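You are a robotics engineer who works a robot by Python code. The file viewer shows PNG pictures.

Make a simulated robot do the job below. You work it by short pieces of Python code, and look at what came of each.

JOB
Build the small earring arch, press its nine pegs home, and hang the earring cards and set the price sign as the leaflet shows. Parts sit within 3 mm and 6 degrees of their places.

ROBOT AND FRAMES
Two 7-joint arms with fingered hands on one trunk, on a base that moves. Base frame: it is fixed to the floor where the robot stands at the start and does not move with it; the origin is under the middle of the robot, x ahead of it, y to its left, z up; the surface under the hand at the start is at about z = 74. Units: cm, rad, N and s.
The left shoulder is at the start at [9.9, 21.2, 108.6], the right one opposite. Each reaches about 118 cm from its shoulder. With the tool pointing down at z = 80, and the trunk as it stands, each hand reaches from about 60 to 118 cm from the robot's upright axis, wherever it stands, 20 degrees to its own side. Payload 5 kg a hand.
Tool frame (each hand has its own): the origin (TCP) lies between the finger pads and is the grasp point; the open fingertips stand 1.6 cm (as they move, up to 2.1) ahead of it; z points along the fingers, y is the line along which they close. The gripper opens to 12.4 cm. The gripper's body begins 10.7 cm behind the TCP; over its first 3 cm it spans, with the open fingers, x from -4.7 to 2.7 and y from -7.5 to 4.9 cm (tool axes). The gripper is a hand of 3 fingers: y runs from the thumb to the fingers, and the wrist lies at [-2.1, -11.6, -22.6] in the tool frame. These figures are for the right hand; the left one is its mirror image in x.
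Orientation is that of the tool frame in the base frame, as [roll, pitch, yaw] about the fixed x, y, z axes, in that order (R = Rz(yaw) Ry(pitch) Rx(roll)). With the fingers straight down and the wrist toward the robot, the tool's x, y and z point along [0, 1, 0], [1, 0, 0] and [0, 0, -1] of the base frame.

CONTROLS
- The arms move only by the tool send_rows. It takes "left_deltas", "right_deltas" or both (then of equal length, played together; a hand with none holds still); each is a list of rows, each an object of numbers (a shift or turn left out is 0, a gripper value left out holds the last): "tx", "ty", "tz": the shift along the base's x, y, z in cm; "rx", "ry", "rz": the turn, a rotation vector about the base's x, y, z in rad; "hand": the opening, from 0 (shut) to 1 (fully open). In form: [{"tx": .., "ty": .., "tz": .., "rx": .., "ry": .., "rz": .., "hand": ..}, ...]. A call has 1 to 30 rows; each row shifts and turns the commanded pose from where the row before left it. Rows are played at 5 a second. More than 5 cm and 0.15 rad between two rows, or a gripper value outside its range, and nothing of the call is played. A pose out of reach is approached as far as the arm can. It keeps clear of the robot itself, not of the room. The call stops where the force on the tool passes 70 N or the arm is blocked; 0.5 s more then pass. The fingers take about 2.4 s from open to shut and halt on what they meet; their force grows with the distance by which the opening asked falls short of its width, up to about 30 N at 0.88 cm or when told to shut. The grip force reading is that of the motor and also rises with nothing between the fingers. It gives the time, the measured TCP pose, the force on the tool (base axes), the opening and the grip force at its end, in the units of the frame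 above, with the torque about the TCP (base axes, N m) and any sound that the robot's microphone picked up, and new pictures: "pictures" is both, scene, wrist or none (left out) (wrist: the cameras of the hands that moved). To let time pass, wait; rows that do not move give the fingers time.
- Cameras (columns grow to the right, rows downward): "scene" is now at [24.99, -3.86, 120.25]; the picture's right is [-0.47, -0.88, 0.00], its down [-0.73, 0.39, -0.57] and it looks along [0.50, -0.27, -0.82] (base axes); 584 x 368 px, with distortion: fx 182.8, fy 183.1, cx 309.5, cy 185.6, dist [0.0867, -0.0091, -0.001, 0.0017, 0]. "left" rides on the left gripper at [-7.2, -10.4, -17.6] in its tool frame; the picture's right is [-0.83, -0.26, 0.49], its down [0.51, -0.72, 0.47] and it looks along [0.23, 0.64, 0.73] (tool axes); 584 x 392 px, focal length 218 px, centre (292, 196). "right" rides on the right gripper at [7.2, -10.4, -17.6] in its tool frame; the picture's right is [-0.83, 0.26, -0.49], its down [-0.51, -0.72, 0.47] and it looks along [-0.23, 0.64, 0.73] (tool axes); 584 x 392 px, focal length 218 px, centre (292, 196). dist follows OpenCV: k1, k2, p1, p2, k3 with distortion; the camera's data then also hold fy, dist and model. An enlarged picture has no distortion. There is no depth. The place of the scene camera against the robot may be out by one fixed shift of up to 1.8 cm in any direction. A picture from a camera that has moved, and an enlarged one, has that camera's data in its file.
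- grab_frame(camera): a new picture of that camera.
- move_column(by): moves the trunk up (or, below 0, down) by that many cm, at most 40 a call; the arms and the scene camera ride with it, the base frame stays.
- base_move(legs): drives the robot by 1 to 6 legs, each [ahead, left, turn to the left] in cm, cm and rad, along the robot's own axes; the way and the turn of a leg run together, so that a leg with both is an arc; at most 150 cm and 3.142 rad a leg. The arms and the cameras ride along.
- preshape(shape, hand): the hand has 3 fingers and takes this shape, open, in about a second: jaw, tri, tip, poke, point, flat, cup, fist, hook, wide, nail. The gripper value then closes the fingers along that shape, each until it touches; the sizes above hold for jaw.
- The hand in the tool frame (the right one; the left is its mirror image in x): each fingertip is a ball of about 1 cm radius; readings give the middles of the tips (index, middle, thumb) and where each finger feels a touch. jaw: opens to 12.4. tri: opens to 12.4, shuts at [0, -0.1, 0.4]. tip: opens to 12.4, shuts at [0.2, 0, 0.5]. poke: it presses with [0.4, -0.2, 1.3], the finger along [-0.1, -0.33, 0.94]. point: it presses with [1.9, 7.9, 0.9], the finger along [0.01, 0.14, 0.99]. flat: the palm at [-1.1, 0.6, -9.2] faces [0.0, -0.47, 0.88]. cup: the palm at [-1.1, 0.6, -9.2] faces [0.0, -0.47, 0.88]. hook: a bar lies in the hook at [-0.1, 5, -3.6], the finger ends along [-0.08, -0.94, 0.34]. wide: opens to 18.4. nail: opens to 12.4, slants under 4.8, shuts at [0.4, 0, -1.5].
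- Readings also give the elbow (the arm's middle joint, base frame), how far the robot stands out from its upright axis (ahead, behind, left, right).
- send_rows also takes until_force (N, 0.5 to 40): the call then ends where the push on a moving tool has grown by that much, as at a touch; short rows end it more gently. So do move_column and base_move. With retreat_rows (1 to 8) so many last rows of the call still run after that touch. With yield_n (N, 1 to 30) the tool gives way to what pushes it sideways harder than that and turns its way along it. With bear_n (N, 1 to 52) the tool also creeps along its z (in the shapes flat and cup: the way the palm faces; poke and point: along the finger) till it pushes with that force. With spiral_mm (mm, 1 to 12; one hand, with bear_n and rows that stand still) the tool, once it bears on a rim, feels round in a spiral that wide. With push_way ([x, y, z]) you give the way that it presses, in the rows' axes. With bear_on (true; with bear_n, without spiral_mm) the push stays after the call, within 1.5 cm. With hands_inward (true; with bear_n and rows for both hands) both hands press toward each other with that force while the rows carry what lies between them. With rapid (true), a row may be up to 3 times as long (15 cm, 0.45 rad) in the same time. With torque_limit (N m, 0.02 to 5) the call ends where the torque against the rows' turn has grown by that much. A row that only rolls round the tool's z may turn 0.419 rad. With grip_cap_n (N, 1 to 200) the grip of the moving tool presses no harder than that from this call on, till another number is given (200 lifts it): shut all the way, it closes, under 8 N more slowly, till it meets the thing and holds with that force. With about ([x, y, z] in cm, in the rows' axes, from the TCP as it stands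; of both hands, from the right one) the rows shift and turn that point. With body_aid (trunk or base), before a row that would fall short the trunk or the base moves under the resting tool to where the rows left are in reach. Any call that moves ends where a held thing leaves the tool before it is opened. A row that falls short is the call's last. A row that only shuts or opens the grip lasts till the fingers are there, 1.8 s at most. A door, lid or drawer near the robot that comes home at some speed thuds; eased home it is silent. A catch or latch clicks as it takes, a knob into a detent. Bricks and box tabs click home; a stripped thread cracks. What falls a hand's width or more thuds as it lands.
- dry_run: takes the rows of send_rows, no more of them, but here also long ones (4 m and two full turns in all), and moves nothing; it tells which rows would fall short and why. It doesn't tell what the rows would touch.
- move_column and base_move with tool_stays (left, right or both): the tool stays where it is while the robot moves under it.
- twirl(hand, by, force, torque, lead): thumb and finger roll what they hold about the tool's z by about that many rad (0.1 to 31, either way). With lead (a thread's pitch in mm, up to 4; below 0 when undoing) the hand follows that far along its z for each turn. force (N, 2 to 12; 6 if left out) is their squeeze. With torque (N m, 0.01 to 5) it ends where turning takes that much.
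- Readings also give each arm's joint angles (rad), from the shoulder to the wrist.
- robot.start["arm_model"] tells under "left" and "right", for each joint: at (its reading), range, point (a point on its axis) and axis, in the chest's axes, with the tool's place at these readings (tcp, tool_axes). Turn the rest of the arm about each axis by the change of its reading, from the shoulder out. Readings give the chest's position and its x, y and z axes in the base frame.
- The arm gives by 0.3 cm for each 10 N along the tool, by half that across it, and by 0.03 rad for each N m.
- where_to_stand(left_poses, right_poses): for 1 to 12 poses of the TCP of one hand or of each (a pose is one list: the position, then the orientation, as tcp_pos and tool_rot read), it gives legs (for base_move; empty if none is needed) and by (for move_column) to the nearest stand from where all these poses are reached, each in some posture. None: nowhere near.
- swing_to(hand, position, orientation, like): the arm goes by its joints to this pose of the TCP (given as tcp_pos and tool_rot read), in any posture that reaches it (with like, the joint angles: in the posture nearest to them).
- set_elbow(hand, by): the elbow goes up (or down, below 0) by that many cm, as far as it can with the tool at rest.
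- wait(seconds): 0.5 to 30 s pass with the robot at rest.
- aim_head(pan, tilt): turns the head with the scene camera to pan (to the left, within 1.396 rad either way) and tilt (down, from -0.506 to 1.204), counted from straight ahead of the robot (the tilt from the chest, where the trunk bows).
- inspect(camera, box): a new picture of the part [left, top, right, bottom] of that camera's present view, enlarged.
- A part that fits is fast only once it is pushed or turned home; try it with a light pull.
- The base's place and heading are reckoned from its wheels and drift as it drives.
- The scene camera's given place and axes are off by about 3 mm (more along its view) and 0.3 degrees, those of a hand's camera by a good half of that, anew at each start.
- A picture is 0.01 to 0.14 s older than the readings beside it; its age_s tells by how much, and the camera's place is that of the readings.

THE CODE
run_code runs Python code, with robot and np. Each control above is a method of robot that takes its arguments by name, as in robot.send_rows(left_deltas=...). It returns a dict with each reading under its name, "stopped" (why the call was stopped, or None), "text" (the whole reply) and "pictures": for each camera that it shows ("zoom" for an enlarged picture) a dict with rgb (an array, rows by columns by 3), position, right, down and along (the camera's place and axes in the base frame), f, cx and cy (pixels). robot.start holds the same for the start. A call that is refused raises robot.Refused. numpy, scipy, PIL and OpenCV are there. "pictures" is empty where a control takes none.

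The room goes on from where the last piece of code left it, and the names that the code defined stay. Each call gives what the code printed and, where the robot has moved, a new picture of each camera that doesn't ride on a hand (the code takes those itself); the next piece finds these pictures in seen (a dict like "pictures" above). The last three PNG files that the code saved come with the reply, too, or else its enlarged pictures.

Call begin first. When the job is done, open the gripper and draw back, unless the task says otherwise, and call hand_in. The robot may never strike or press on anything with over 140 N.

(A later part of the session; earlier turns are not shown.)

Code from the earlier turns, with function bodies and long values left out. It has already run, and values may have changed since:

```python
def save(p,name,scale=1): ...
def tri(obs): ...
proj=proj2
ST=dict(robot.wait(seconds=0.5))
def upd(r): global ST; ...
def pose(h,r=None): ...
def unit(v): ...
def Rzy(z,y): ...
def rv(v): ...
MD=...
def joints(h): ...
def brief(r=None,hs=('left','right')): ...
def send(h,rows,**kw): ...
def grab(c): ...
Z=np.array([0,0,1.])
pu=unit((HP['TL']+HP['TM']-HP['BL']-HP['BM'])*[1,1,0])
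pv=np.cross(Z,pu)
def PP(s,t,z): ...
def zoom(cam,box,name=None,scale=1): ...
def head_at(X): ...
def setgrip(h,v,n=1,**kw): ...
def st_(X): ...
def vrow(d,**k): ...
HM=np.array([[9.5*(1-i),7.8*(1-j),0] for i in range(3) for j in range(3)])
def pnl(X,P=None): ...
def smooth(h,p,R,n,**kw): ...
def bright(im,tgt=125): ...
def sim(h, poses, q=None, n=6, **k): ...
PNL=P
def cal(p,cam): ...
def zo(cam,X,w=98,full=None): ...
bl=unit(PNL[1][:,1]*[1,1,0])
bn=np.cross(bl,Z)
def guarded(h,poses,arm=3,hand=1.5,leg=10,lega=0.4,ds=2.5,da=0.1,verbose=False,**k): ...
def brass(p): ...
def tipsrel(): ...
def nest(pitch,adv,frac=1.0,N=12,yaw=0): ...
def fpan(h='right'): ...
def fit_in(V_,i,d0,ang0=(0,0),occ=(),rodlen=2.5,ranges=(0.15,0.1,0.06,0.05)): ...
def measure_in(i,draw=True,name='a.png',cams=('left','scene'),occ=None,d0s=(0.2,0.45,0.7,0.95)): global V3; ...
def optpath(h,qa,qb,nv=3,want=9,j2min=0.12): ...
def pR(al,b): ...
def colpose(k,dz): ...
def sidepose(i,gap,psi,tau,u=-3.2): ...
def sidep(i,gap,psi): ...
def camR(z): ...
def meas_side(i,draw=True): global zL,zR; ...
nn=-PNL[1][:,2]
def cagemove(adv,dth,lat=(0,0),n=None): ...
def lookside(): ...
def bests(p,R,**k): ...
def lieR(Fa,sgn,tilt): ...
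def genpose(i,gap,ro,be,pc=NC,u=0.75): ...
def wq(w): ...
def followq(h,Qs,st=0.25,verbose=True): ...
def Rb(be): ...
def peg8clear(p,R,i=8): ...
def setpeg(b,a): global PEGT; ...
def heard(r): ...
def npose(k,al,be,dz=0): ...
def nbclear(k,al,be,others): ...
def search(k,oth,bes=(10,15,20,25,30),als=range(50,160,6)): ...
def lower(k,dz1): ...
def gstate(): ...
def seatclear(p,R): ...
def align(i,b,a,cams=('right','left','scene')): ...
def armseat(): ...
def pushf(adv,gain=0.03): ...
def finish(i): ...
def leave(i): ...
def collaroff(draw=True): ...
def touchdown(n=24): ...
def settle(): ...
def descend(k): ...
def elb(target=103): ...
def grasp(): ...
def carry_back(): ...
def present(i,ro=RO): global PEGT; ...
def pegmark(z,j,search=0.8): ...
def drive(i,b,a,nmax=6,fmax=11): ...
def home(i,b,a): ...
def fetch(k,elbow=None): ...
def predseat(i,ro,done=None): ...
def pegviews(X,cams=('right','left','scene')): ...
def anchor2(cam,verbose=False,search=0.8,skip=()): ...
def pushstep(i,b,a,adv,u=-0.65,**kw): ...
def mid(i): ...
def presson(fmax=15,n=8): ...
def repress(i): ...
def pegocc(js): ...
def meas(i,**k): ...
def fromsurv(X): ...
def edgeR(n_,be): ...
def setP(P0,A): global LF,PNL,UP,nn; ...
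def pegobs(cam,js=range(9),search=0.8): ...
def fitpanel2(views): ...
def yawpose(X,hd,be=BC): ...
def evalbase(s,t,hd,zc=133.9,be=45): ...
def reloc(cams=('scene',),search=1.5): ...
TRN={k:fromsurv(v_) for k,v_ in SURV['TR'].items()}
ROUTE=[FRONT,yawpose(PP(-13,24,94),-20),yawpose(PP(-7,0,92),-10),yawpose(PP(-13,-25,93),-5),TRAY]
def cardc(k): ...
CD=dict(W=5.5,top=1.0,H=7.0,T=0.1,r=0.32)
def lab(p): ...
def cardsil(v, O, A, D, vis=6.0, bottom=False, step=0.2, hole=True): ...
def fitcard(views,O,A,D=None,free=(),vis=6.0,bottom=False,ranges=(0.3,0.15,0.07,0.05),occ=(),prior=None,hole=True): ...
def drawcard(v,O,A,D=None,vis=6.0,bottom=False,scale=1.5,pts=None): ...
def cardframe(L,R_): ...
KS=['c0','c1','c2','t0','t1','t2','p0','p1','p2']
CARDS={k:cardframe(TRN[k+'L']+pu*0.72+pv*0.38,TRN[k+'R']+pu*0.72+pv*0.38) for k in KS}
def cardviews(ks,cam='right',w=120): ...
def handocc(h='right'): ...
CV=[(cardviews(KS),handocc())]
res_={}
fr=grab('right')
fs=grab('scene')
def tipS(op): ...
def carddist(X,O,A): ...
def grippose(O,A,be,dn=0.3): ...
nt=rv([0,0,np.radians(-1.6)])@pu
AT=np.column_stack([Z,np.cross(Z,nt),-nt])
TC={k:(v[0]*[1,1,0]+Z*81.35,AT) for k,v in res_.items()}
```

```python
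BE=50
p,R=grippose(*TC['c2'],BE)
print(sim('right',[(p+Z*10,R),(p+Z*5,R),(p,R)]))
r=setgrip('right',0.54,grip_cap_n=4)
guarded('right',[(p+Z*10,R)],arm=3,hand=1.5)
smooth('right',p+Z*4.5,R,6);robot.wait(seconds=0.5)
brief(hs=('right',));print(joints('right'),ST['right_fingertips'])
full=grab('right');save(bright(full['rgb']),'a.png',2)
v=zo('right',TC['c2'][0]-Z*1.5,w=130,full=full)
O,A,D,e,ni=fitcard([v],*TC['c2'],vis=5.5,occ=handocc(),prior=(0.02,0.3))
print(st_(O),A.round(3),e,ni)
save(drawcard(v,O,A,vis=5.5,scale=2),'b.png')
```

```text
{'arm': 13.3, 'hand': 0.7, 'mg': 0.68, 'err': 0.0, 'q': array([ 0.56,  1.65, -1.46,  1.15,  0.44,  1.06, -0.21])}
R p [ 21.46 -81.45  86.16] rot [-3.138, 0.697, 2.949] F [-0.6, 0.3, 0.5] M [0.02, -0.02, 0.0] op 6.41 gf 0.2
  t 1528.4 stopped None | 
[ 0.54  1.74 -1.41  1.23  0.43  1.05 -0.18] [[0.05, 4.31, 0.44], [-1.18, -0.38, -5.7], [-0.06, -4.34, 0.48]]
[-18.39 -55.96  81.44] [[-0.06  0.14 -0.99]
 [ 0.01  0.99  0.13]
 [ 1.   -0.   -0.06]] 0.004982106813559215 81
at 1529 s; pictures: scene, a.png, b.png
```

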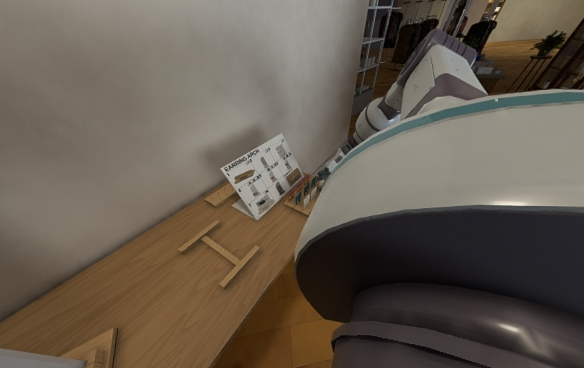

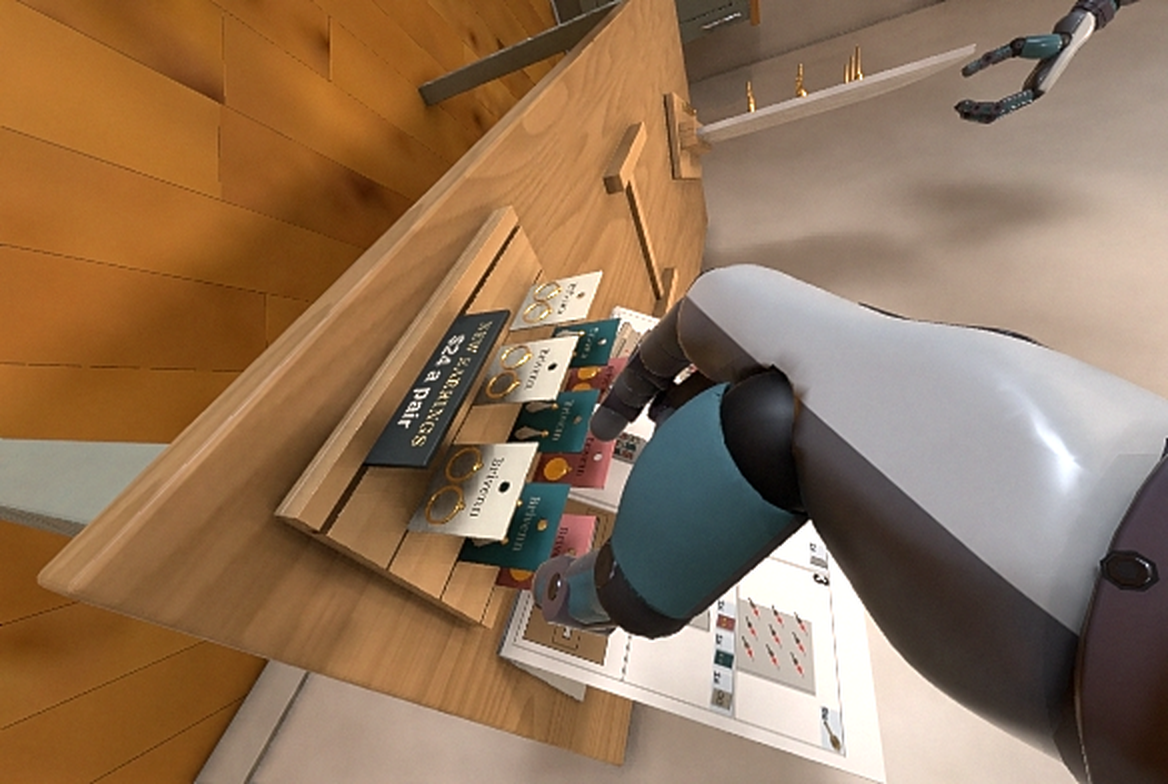

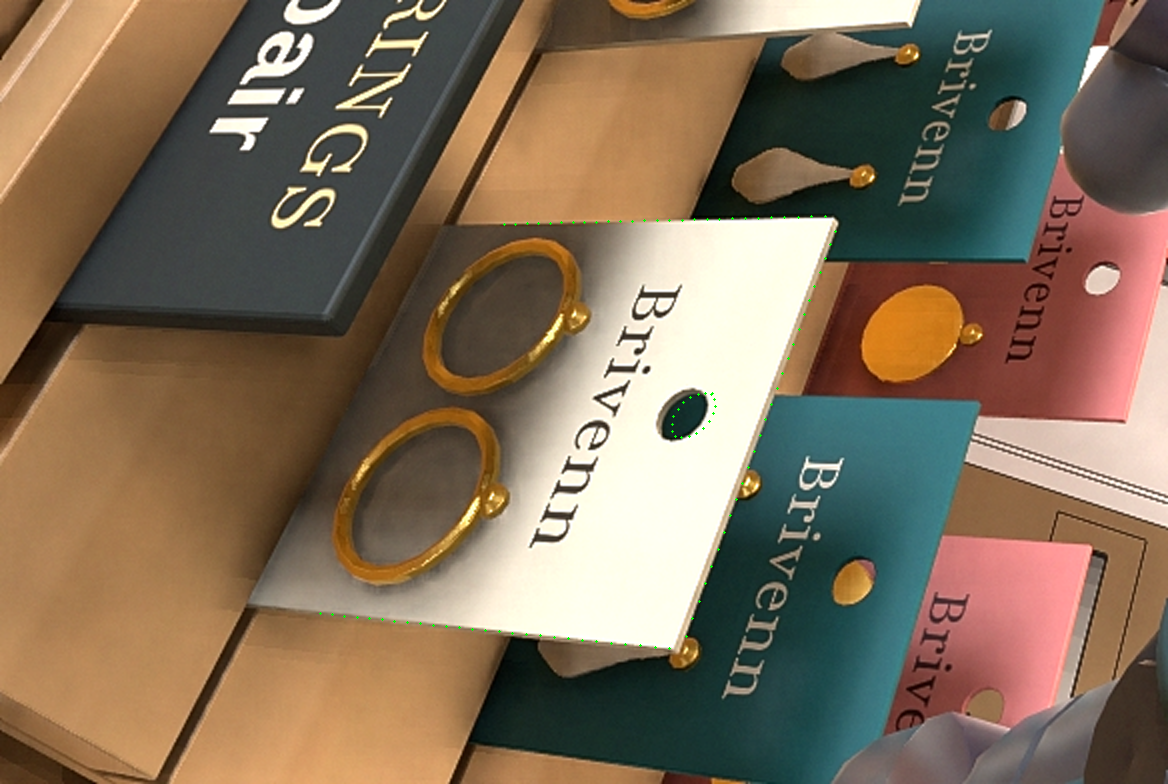

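```python
CD1=dict(CD,top=1.18)
O1,A1,D1,e,ni=fitcard([v],O-A[:,0]*0.18,A,D=CD1,free=('top','r'),vis=5.5,occ=handocc(),prior=(0.02,0.3),ranges=(0.12,0.07,0.05))
print(st_(O1),A1.round(3),D1,e,ni)
v2=zo('right',O1,w=60,full=full)
save(drawcard(v2,O1,A1,D1,vis=5.5,scale=2),'b.png')
for k in ['t2','t1','c1','p2']:
    vv=zo('right',TC[k][0]-Z*1.5,w=110,full=full)
    o=fitcard([vv],TC[k][0]-Z*0.1,AT,D=D1,vis=3.0,occ=handocc(),prior=(0.05,1.0))
    print(k,st_(o[0]),o[1][:,2].round(3),o[1][:,0].round(3),o[3],o[4])
```

```text
[-18.25 -55.9   81.22] [[-0.08  0.12 -0.99]
 [-0.    0.99  0.12]
 [ 1.    0.01 -0.08]] {'W': 5.5, 'top': np.float64(1.1575285213280868), 'H': 7.0, 'T': 0.1, 'r': np.float64(0.32656397735106396)} 0.004756282615905356 95
t2 [-13.54 -55.64  81.25] [-0.99  0.13 -0.07] [-0.07  0.    1.  ] 0.004343460965958716 55
t1 [-13.71 -47.71  81.29] [-0.99  0.14 -0.05] [-0.05  0.    1.  ] 0.00573751182830767 47
c1 [-18.28 -46.94  81.05] [-0.99  0.12 -0.06] [-0.06 -0.01  1.  ] 0.007254197052333406 70
p2 [ -9.04 -55.41  81.61] [-0.98  0.19 -0.01] [-0.01  0.02  1.  ] 0.0027766228116720367 24
at 1529 s; pictures: b.png
```

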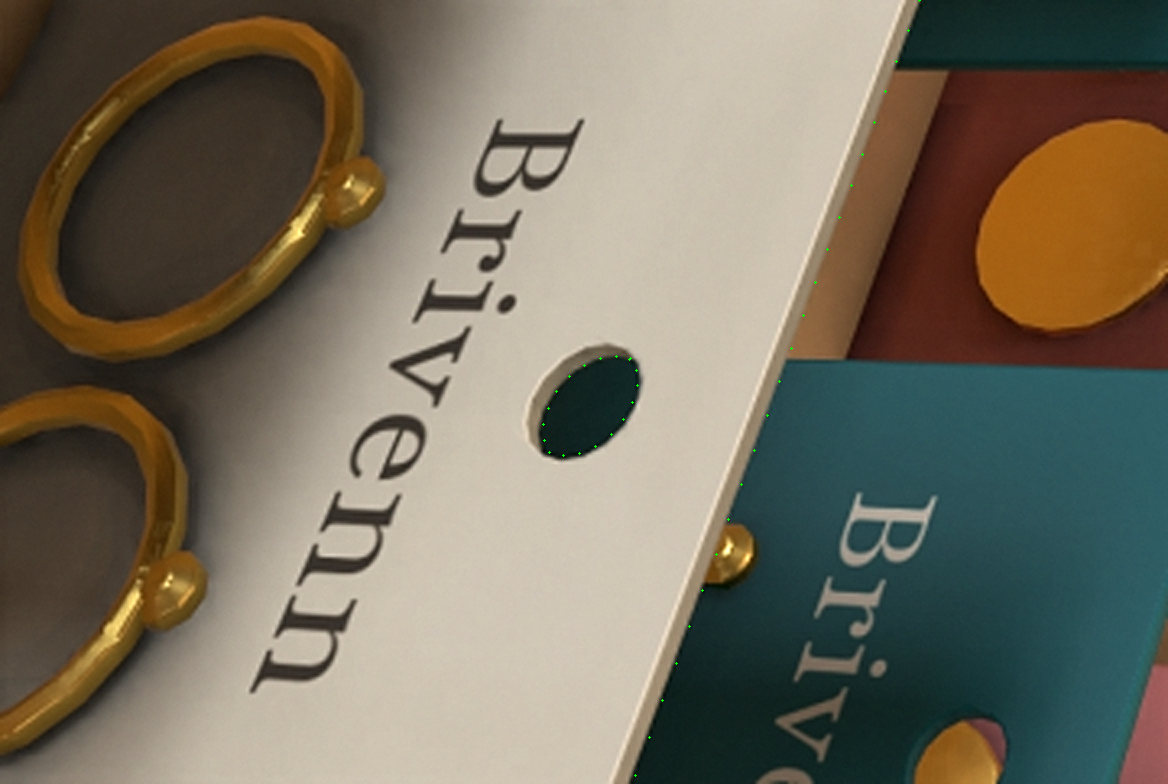

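```python
CD=dict(CD,top=1.15,r=0.325)
nt=rv([0,0,np.radians(1.9)])@pu;lt=np.cross(Z,nt);AT=rv(-lt*np.radians(3.5))@np.column_stack([Z,lt,-nt]);print(AT.round(3))
for k in TC: TC[k]=(TC[k][0]*[1,1,0]+Z*81.25,AT)
def seecard(O,A,vis=5.5,prior=(0.03,0.5),w=120,ranges=(0.3,0.15,0.07,0.05),bottom=False,name='b.png',full=None):
    full=full or grab('right');v=zo('right',O-A[:,0]*1.5,w=w,full=full)
    O,A,D,e,ni=fitcard([v],O,A,vis=vis,occ=handocc(),prior=prior,ranges=ranges,bottom=bottom)
    if name: save(drawcard(v,O,A,vis=vis,bottom=bottom,scale=1.6),name)
    return O,A,e,ni,v
def intool(O,A):
    p,R=pose('right');return R.T@(O-p),R.T@A
def grippose(O,A,be,dn=0.15):
    R=rv(A[:,1]*np.radians(be))@Rzy(-A[:,2],A[:,1]);G=O-A[:,0]*dn;return G-R@np.array([0,-0.02,0.45]),R
p,R=grippose(O1,AT,BE)
smooth('right',p+AT[:,0]*2.6,R,4);robot.wait(seconds=0.5)
O,A,e,ni,v=seecard(O1,AT)
print(st_(O),A[:,0].round(3),A[:,2].round(3),e,ni)
pp,RR=pose('right');F=np.array(ST['right_fingertips'])[[0,2]]@RR.T+pp
print(((F-O)@A).round(2))
```

```text
[[-0.06  0.13 -0.99]
 [ 0.01  0.99  0.13]
 [ 1.   -0.   -0.06]]
[-18.22 -55.92  81.07] [-0.08  0.    1.  ] [-0.99  0.12 -0.08] 0.00612033030147725 82
[[ 2.54  4.24 -0.18]
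 [ 2.64 -4.41 -0.23]]
at 1531 s; pictures: scene, b.png
```

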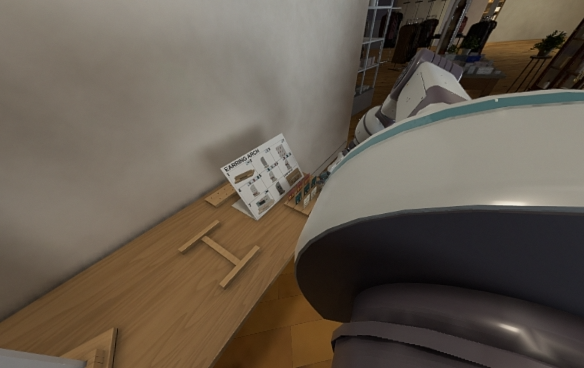

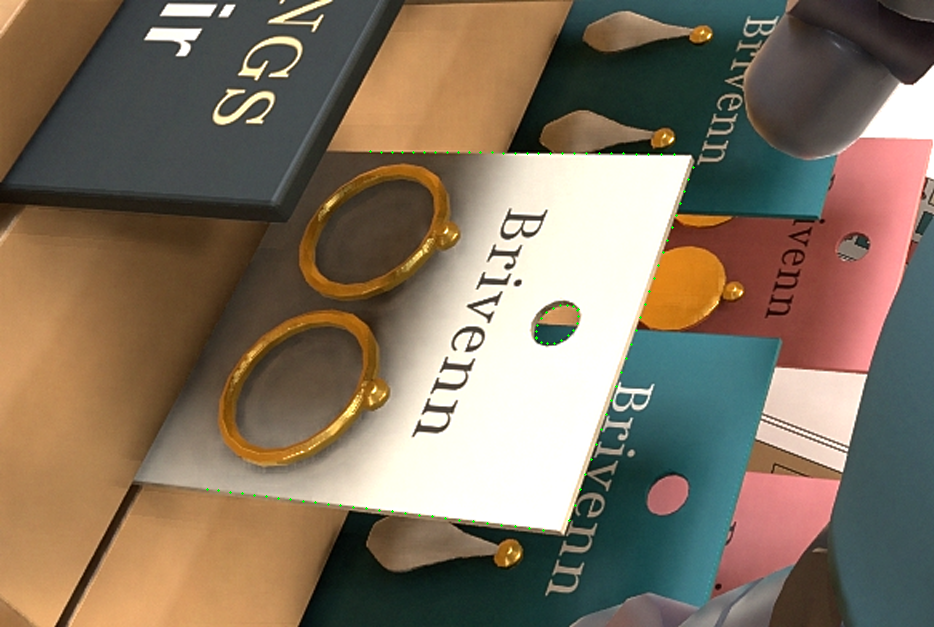

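```python
Og=(O*2+O1)/3
p,R=grippose(Og,AT,BE);p=p-AT[:,2]*0.05
smooth('right',p,R,5);robot.wait(seconds=0.5)
O,A,e,ni,v=seecard(Og,AT,name='a.png')
print(st_(O),A[:,0].round(3),A[:,2].round(3),e,ni)
def tipsin(O,A):
    pp,RR=pose('right');F=np.array(ST['right_fingertips'])[[0,2]]@RR.T+pp
    return ((F-O)@A)
print(tipsin(O,A).round(2));brief(hs=('right',))
```

```text
[-18.14 -55.7   81.27] [-0.08  0.    1.  ] [-0.99  0.11 -0.08] 0.004311603520333106 90
[[-0.42  4.05  0.08]
 [-0.25 -4.6   0.18]]
R p [ 21.51 -81.66  81.25] rot [-3.133, 0.763, 3.014] F [-0.5, 0.5, 0.0] M [0.02, -0.02, -0.04] op 6.41 gf 0.1
  t 1532.0 stopped None |
at 1532 s; pictures: scene, a.png
```

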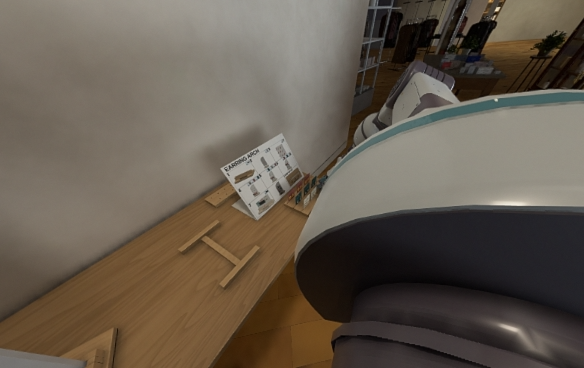

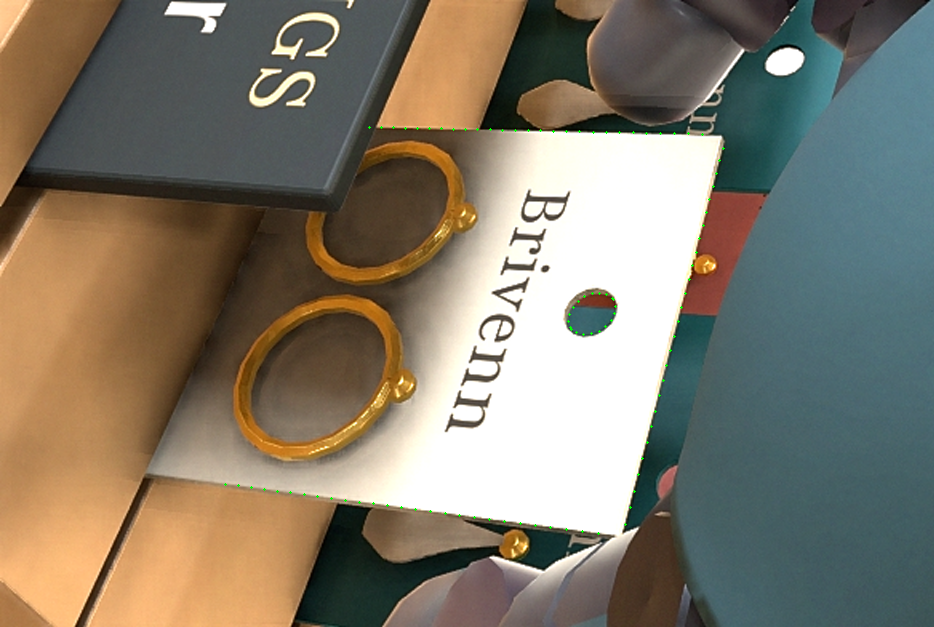

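```python
T_=tipsin(O,A).mean(0);d=A@(np.array([-0.2,-0.02,-0.05])-T_);print(d)
send('right',[vrow(d),{}]);
O,A,e,ni,v=seecard(O,A,name=None);print(tipsin(O,A).round(2),e,ni)
r=send('right',[{'hand':0.47},{},{}],grip_cap_n=4);gstate()
r=send('right',[{'hand':0.40},{},{}],grip_cap_n=4);gstate()
r=send('right',[{'hand':0.30},{},{}],grip_cap_n=4);gstate()
O,A,e,ni,v=seecard(O,A,name='a.png');print(tipsin(O,A).round(2),e,ni);brief(hs=('right',))
```

```text
[0.19 0.24 0.15]
[[-0.09  4.57 -0.16]
 [ 0.07 -4.08 -0.04]] 0.004929642455885459 89
  op 5.83 gf 0.1 None [-0.04, 3.96, 0.48] [-0.03, -3.92, 0.43] [-0.12, -0.14, -0.07] z 81.5
  op 4.84 gf 1.6 [[0.36, 2.76, 0.07], None, [0.29, -2.68, 0.15]] [0.0, 3.39, 0.54] [-0.03, -3.52, 0.4] [0.63, -0.12, -0.14] z 81.5
  op 4.81 gf 4.3 [[0.43, 2.84, 0.16], None, [0.41, -2.76, 0.07]] [0.0, 3.39, 0.54] [-0.03, -3.52, 0.4] [2.18, -0.06, 0.08] z 81.33
[[-0.18  3.27 -0.42]
 [-0.25 -3.63 -0.17]] 0.004901404646635299 64
R p [ 21.88 -81.31  81.33] rot [-3.133, 0.764, 3.013] F [2.3, 0.6, 0.4] M [-0.02, 0.0, -0.02] op 4.81 gf 4.3
  t 1536.2 stopped None | left_mean force: [0.18, 0.13, -0.02] | right_mean force: [2.18, -0.06, 0.08] | right_touch: [[0.43, 2.84, 0.16], -, [0.41, -2.76, 0.07]]
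at 1536 s; pictures: scene, a.png
```

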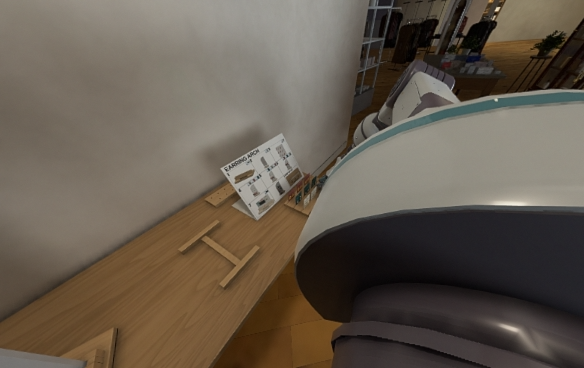

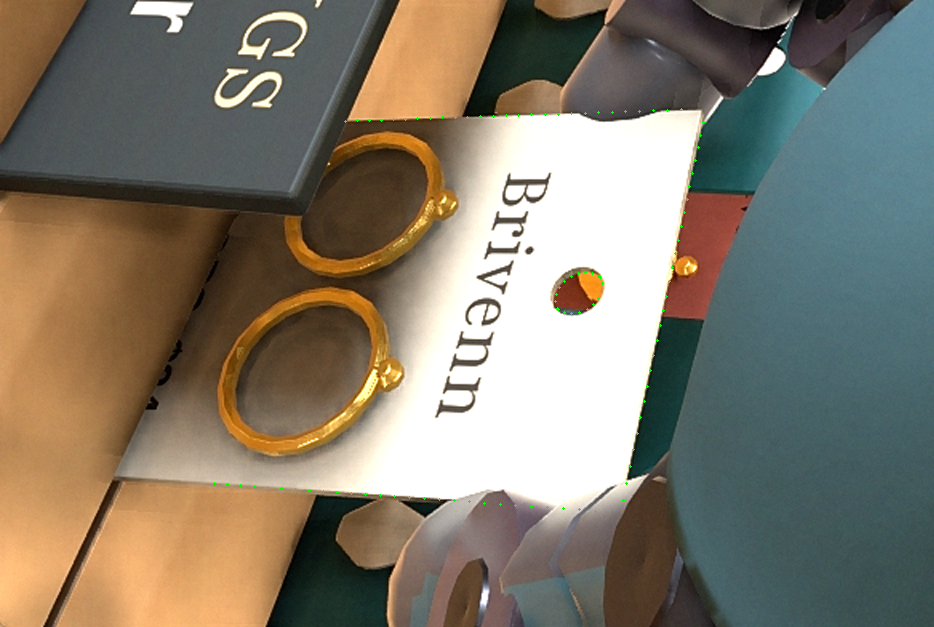

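```python
r=send('right',[{'hand':0.53},{},{}]);gstate()
O,A,e,ni,v=seecard(O,A,name=None);print(tipsin(O,A).round(2),e,ni,st_(O),A[:,0].round(3))
send('right',[vrow(AT[:,2]*0.38),{},{}])
O,A,e,ni,v=seecard(O,A,name=None);print(tipsin(O,A).round(2),e,ni,st_(O),A[:,0].round(3))
r=send('right',[{'hand':0.46},{},{}],grip_cap_n=4);gstate()
r=send('right',[{'hand':0.42},{},{}],grip_cap_n=4);gstate()
O,A,e,ni,v=seecard(O,A,name='a.png');print(tipsin(O,A).round(2),e,ni,st_(O),A[:,0].round(3));brief(hs=('right',))
```

```text
op 6.61 gf 0.0 None [0.02, 4.24, 0.49] [-0.04, -4.42, 0.4] [0.7, -0.21, -0.11] z 81.27
[[-0.34  4.44 -0.12]
 [-0.07 -4.21  0.18]] 0.00448370369418289 90 [-17.97 -55.77  81.16] [-0.09 -0.    1.  ]
[[-0.12  4.44  0.34]
 [ 0.15 -4.21  0.68]] 0.0038961901688036545 84 [-18.06 -55.75  81.09] [-0.08 -0.    1.  ]
  op 5.68 gf 0.2 None [-0.06, 3.74, 0.49] [0.07, -4.03, 0.39] [0.16, 0.26, 0.11] z 81.38
  op 5.28 gf 0.1 [[0.03, 2.69, 0.56], None, [0.07, -2.82, 0.38]] [-0.03, 3.62, 0.54] [-0.01, -3.82, 0.43] [0.06, 0.16, -0.18] z 81.38
[[-0.17  3.63  0.19]
 [ 0.04 -3.8   0.53]] 0.004061613658084216 67 [-18.19 -55.58  81.14] [-0.08 -0.    1.  ]
R p [ 21.24 -81.23  81.38] rot [-3.135, 0.763, 3.011] F [-0.9, -0.1, 0.0] M [0.01, -0.01, -0.04] op 5.28 gf 0.1
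  t 1540.9 stopped None | left_mean force: [0.23, -0.03, 0.02] | right_mean force: [0.06, 0.16, -0.18] | right_touch: [[0.03, 2.69, 0.56], -, [0.07, -2.82, 0.38]]
at 1541 s; pictures: scene, a.png
```

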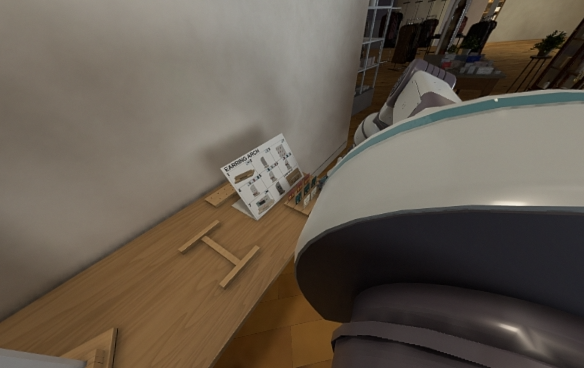

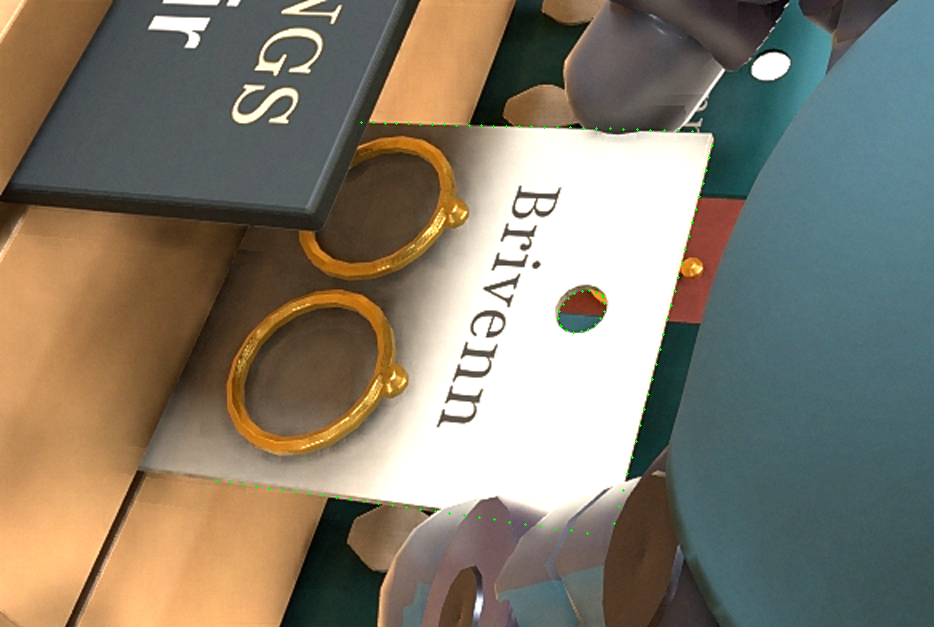

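```python
r=send('right',[{'hand':0.30},{},{}],grip_cap_n=4);gstate()
O,A,e,ni,v=seecard(O,A,name=None);print(tipsin(O,A).round(2),e,ni,st_(O),A[:,0].round(3))
o0,a0=intool(O,A)
r=send('right',[vrow(AT[:,0]*0.4)]*5+[{},{}]);gstate()
pp,RR=pose('right')
O,A,e,ni,v=seecard(pp+RR@o0,RR@a0,name='a.png',vis=6.8,bottom=True,w=150,prior=(0.02,0.1));print(tipsin(O,A).round(2),e,ni,st_(O),A[:,0].round(3));brief(hs=('right',))
```

```text
op 5.24 gf 3.7 [[0.05, 2.68, 0.48], None, [0.07, -2.74, 0.42]] [-0.05, 3.47, 0.51] [0.0, -3.79, 0.32] [-0.15, -0.01, -0.05] z 81.37
[[-0.11  3.4   0.32]
 [ 0.13 -3.85  0.76]] 0.00342889850454032 64 [-18.06 -55.49  81.13] [-0.08 -0.    1.  ]
  op 5.24 gf 4.0 [[-0.04, 2.68, 0.55], None, [-0.15, -2.81, 0.38]] [-0.05, 3.47, 0.51] [0.0, -3.79, 0.32] [0.28, -0.09, 0.31] z 83.46
[[-0.29  3.61  0.02]
 [-0.06 -3.64  0.49]] 0.011105611486498069 78 [-18.34 -55.66  83.37] [-0.07 -0.    1.  ]
R p [ 21.25 -81.18  83.46] rot [-3.136, 0.761, 3.013] F [-0.5, -0.2, 0.4] M [-0.01, 0.0, 0.01] op 5.24 gf 4.0
  t 1543.4 stopped None | left_mean force: [0.02, 0.24, 0.14] | right_mean force: [0.28, -0.09, 0.31] | right_touch: [[-0.04, 2.68, 0.55], -, [-0.15, -2.81, 0.38]]
at 1543 s; pictures: scene, a.png
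```

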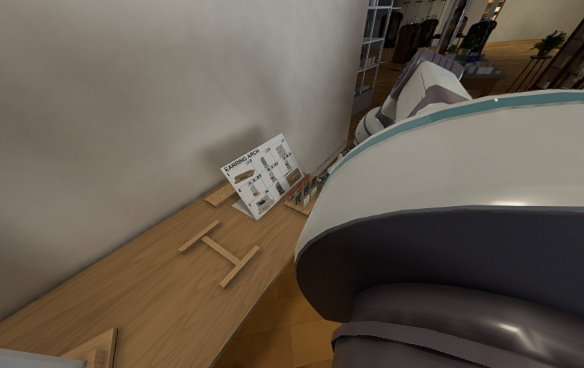

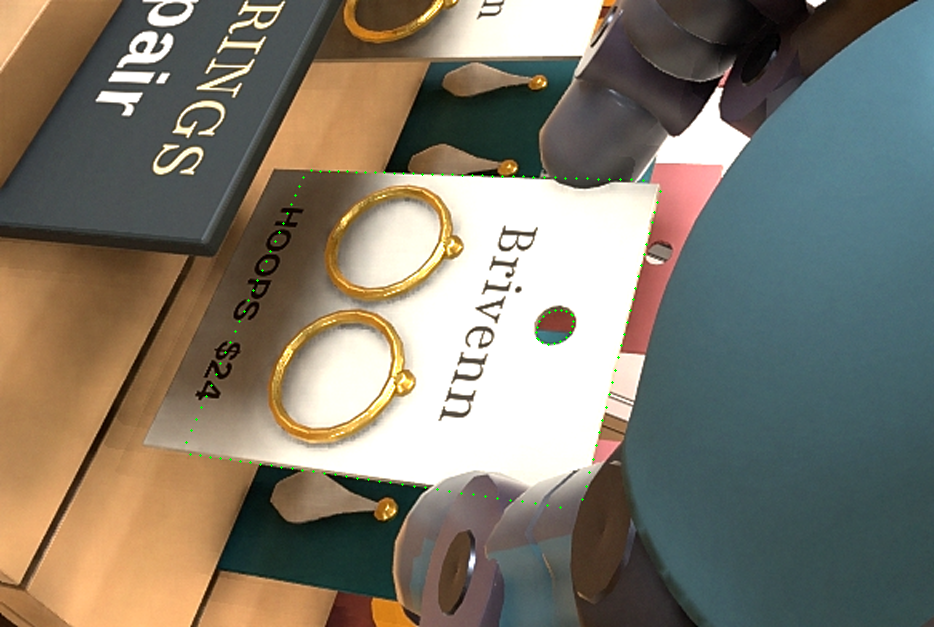

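```python
o0,a0=intool(O,A)
pp,RR=pose('right');smooth('right',pp+AT[:,0]*10,RR,9);r=upd(robot.wait(seconds=0.6));gstate()
pp,RR=pose('right');full=grab('right');O,A=pp+RR@o0,RR@a0
v=zo('right',O-A[:,0]*2.8,w=130,full=full)
O,A,D,e,ni=fitcard([v],O,A,D=dict(CD,H=7.9),free=('H',),vis=7.6,bottom=True,occ=handocc(),prior=(0.01,0.05))
print(D,e,ni,tipsin(O,A).round(2),A[:,0].round(3),intool(O,A)[0])
save(drawcard(v,O,A,D,vis=7.6,bottom=True,scale=2),'a.png')
```

```text
op 5.24 gf 4.6 [[0.05, 2.73, 0.47], None, [-0.04, -2.82, 0.42]] [-0.05, 3.47, 0.51] [0.0, -3.79, 0.32] [0.15, -0.08, -0.17] z 93.3
{'W': 5.5, 'top': 1.15, 'H': np.float64(7.709275416983681), 'T': 0.1, 'r': 0.325} 0.00556011054005157 88 [[-0.33  3.56 -0.11]
 [-0.28 -3.7  -0.07]] [-0.02  0.02  1.  ] [-0.17 -0.08  0.13]
at 1546 s; pictures: scene, a.png
```

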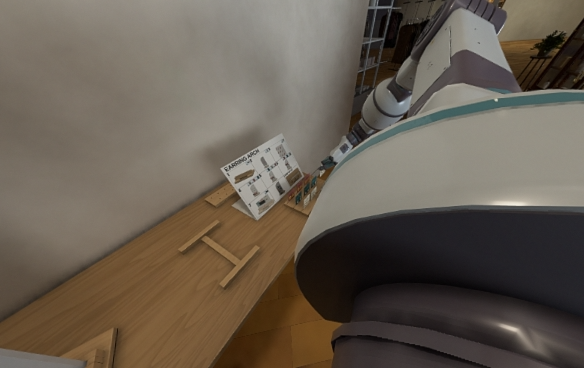

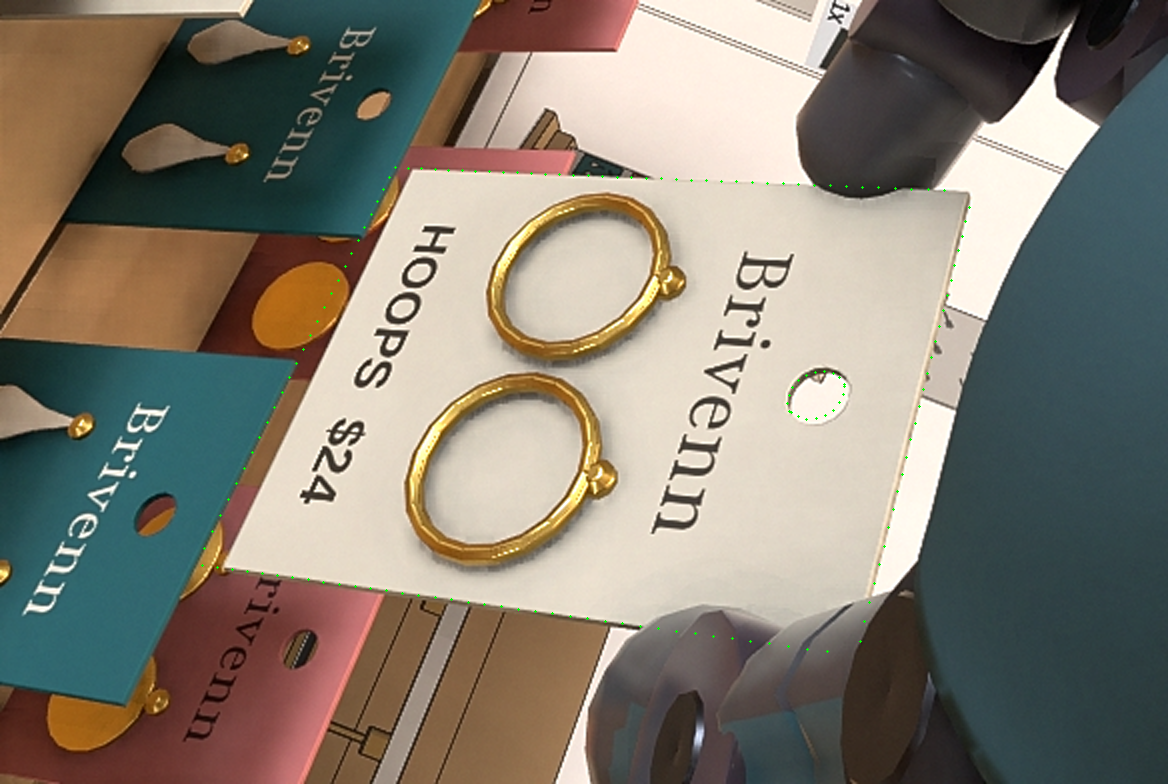

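```python
for H0 in (7.3,7.5,7.6):
    O,A,D,e,ni=fitcard([v],pp+RR@o0,RR@a0,D=dict(CD,H=H0),free=('H',),vis=7.2,bottom=True,occ=handocc(),prior=(0.01,0.05),ranges=(0.4,0.25,0.15,0.07,0.05))
    print(D,e,ni,tipsin(O,A).round(2).tolist(),A[:,0].round(3),intool(O,A)[0])
save(drawcard(v,O,A,D,vis=7.2,bottom=True,scale=2),'a.png')
```

```text
{'W': 5.5, 'top': 1.15, 'H': np.float64(7.636030983670976), 'T': 0.1, 'r': 0.325} 0.005522640011484108 73 [[-0.34, 3.58, -0.01], [-0.33, -3.68, -0.11]] [0.01 0.02 1.  ] [-0.22 -0.11  0.13]
{'W': 5.5, 'top': 1.15, 'H': np.float64(6.059027760782776), 'T': 0.1, 'r': 0.325} 0.013447010179390885 55 [[-0.05, 5.42, -0.96], [-0.91, -1.51, -2.97]] [0.28 0.09 0.96] [ 0.69 -1.35 -2.03]
{'W': 5.5, 'top': 1.15, 'H': np.float64(7.666488466609903), 'T': 0.1, 'r': 0.325} 0.006399887704708167 75 [[-0.37, 3.59, -0.06], [-0.33, -3.67, -0.12]] [-0.    0.01  1.  ] [-0.2  -0.12  0.1 ]
at 1546 s; pictures: a.png
```

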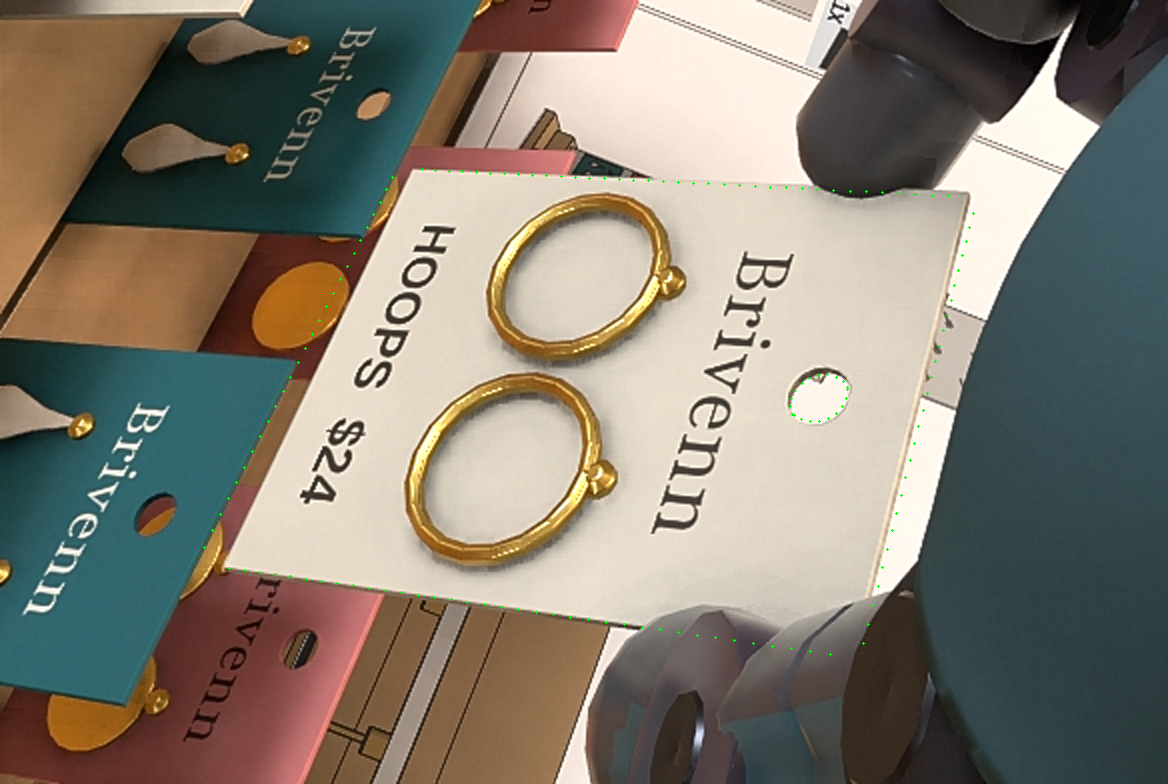

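```python
CH=(o0,a0)
print([ (st_(x[0]).round(0).tolist()) for x in ROUTE])
print(sim('right',ROUTE[::-1]))
guarded('right',ROUTE[::-1],arm=4,hand=2.5,leg=9,verbose=True)
gstate()
fs=head_at(pnl([-3,0,5]));save(bright(fs['rgb']),'b.png',2)
full=grab('right');save(bright(full['rgb']),'a.png',2)
```

```text
[[-14.0, 50.0, 97.0], [-13.0, 24.0, 94.0], [-7.0, 0.0, 92.0], [-13.0, -25.0, 93.0], [-19.0, -48.0, 94.0]]
{'arm': 15.0, 'hand': 4.5, 'mg': 0.15, 'err': 0.0, 'q': array([ 0.86,  0.08, -1.07,  1.96, -0.23, -1.58, -0.11])}
   [ 0.61  1.95 -1.43  1.58  0.51  0.93 -0.3 ] (24.4, 13.2) pred 24.2
   [ 0.62  1.95 -1.36  1.74  0.5   0.78 -0.31] (23.5, 12.8) pred 23.5
   [ 0.61  1.93 -1.26  1.87  0.48  0.62 -0.29] (23.0, 14.0) pred 22.9
STOP: stopped in row 4 (right hand): the held thing left the tool; the commanded pose is now the measured one
   [ 0.61  1.88 -1.19  1.97  0.46  0.46 -0.28] (22.2, 14.2) pred 22.4
Traceback (most recent call last):
  File "code273", line 4, in <module>
    guarded('right',ROUTE[::-1],arm=4,hand=2.5,leg=9,verbose=True)
    ~~~~~~~^^^^^^^^^^^^^^^^^^^^^^^^^^^^^^^^^^^^^^^^^^^^^^^^^^^^^^^
  File "code85", line 10, in guarded
    if r['stopped']: raise RuntimeError('stopped')
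                     ^^^^^^^^^^^^^^^^^^^^^^^^^^^^^
RuntimeError: stopped
at 1552 s; pictures: scene
```

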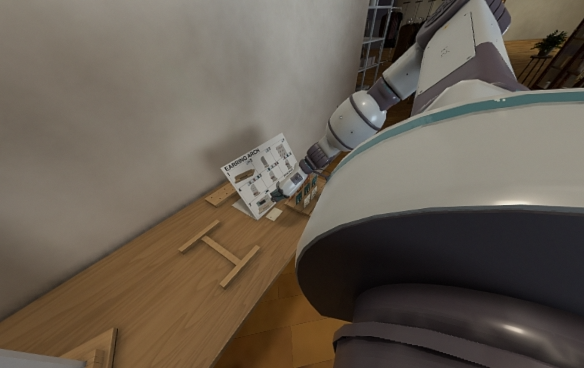

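```python
brief(hs=('right',));gstate();print(st_(pose('right')[0]))
full=grab('right');save(bright(full['rgb']),'a.png',2)
z=cal(zoom('scene',[230,180,330,243]),'scene');save(bright(z['rgb']),'b.png',2)
```

```text
R p [ 31.67 -52.54  92.82] rot [-3.138, 0.783, 3.052] F [-0.1, 0.3, 0.2] M [0.02, -0.01, 0.04] op 4.12 gf 4.5
  t 1551.8 stopped stopped in row 4 (right hand): the held thing left the tool; the commanded pose is now the measured one | heard: thud | stopped in row 4 (right hand): the held thing left the tool; the commanded pose is now the measured one
  op 4.12 gf 4.5 None [0.1, 2.92, 0.48] [0.03, -3.03, 0.22] None z 92.82
[-13.27 -25.59  92.82]
at 1552 s; pictures: a.png, b.png
```

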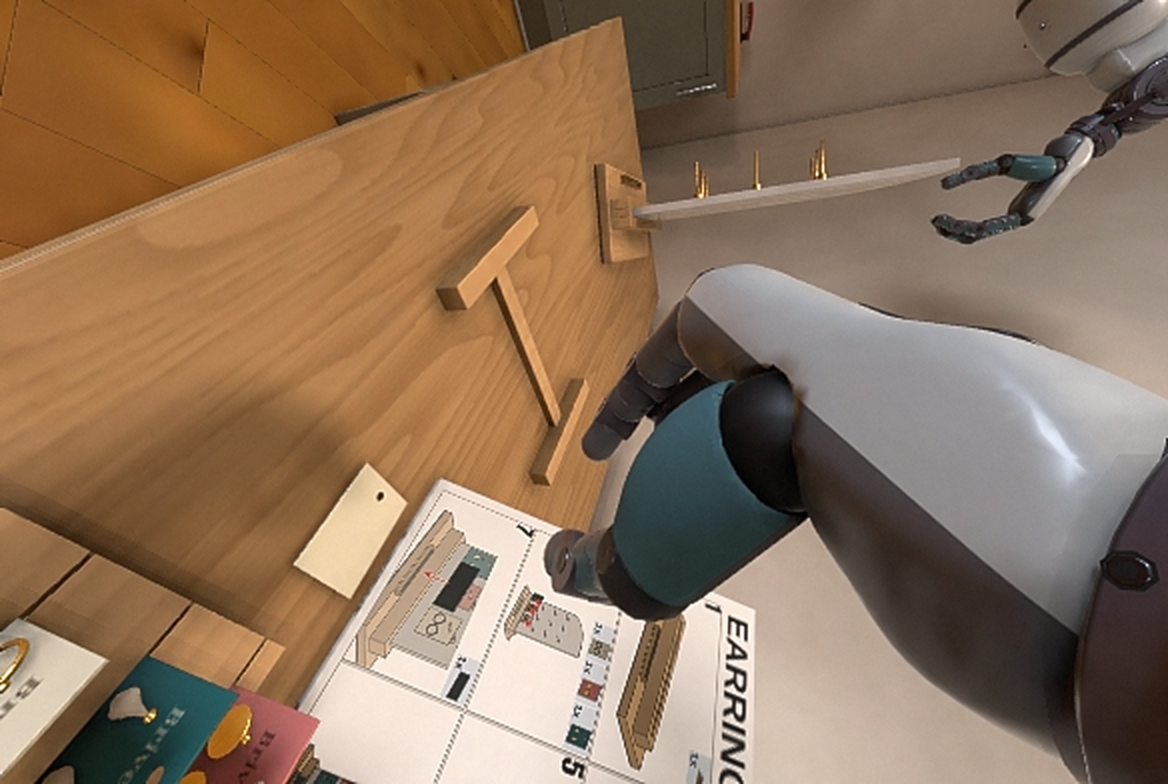

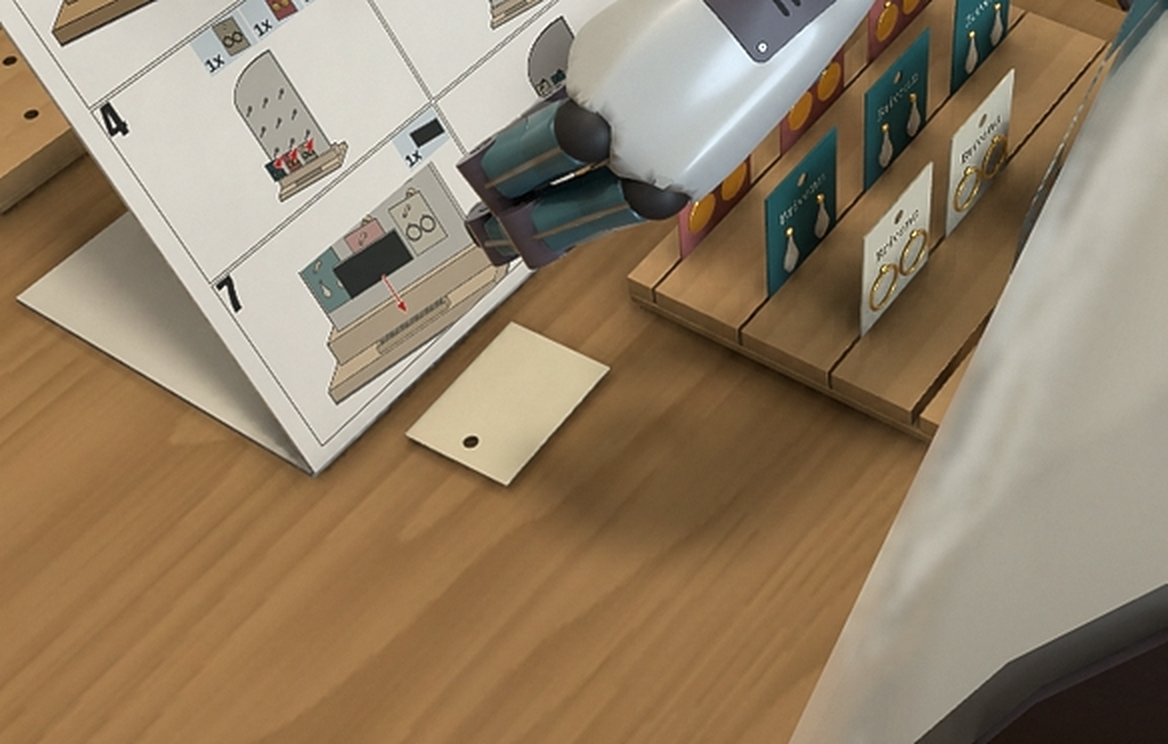

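```python
fsn=z
fullr=cal(full,'right')
cs=[(512,322),(609,369),(508,486),(406,436),(471,442)]
cr=[(350,599),(293,564),(367,463),(406,501),(381,496)]
Pc=[]
for a,b in zip(cs,cr):
    X,e=tri([(fsn,a[0]/2,a[1]/2),(fullr,b[0]/2,b[1]/2)]);Pc.append(X);print(st_(X),np.round(e,2))
Pc=np.array(Pc);print([round(float(np.linalg.norm(Pc[i]-Pc[(i+1)%4])),2) for i in range(4)])
print(MD['right']['rng'])
print(st_(np.array([*ST['robot x, y, heading'][:2],0])),np.degrees(ST['robot x, y, heading'][2]),np.degrees(np.arctan2(pu[1],pu[0])))
```

```text
[ -3.92 -30.49  74.58] [0.07 0.07]
[ -9.36 -30.82  74.4 ] [0.1 0.1]
[ -9.93 -23.4   74.52] [0.03 0.03]
[ -4.53 -22.97  74.54] [0.13 0.13]
[ -7.11 -24.25  74.62] [0.07 0.07]
[5.46, 7.45, 5.41, 7.55]
[[-1.15  2.97]
 [-0.4   2.57]
 [-2.57  2.57]
 [ 0.03  2.51]
 [-2.86  2.86]
 [-2.01  2.01]
 [-3.    3.  ]]
[-70.12  20.58   0.  ] 3.1512678732195276 -9.375350148063776
at 1552 s; pictures: none, as the robot has not moved
```

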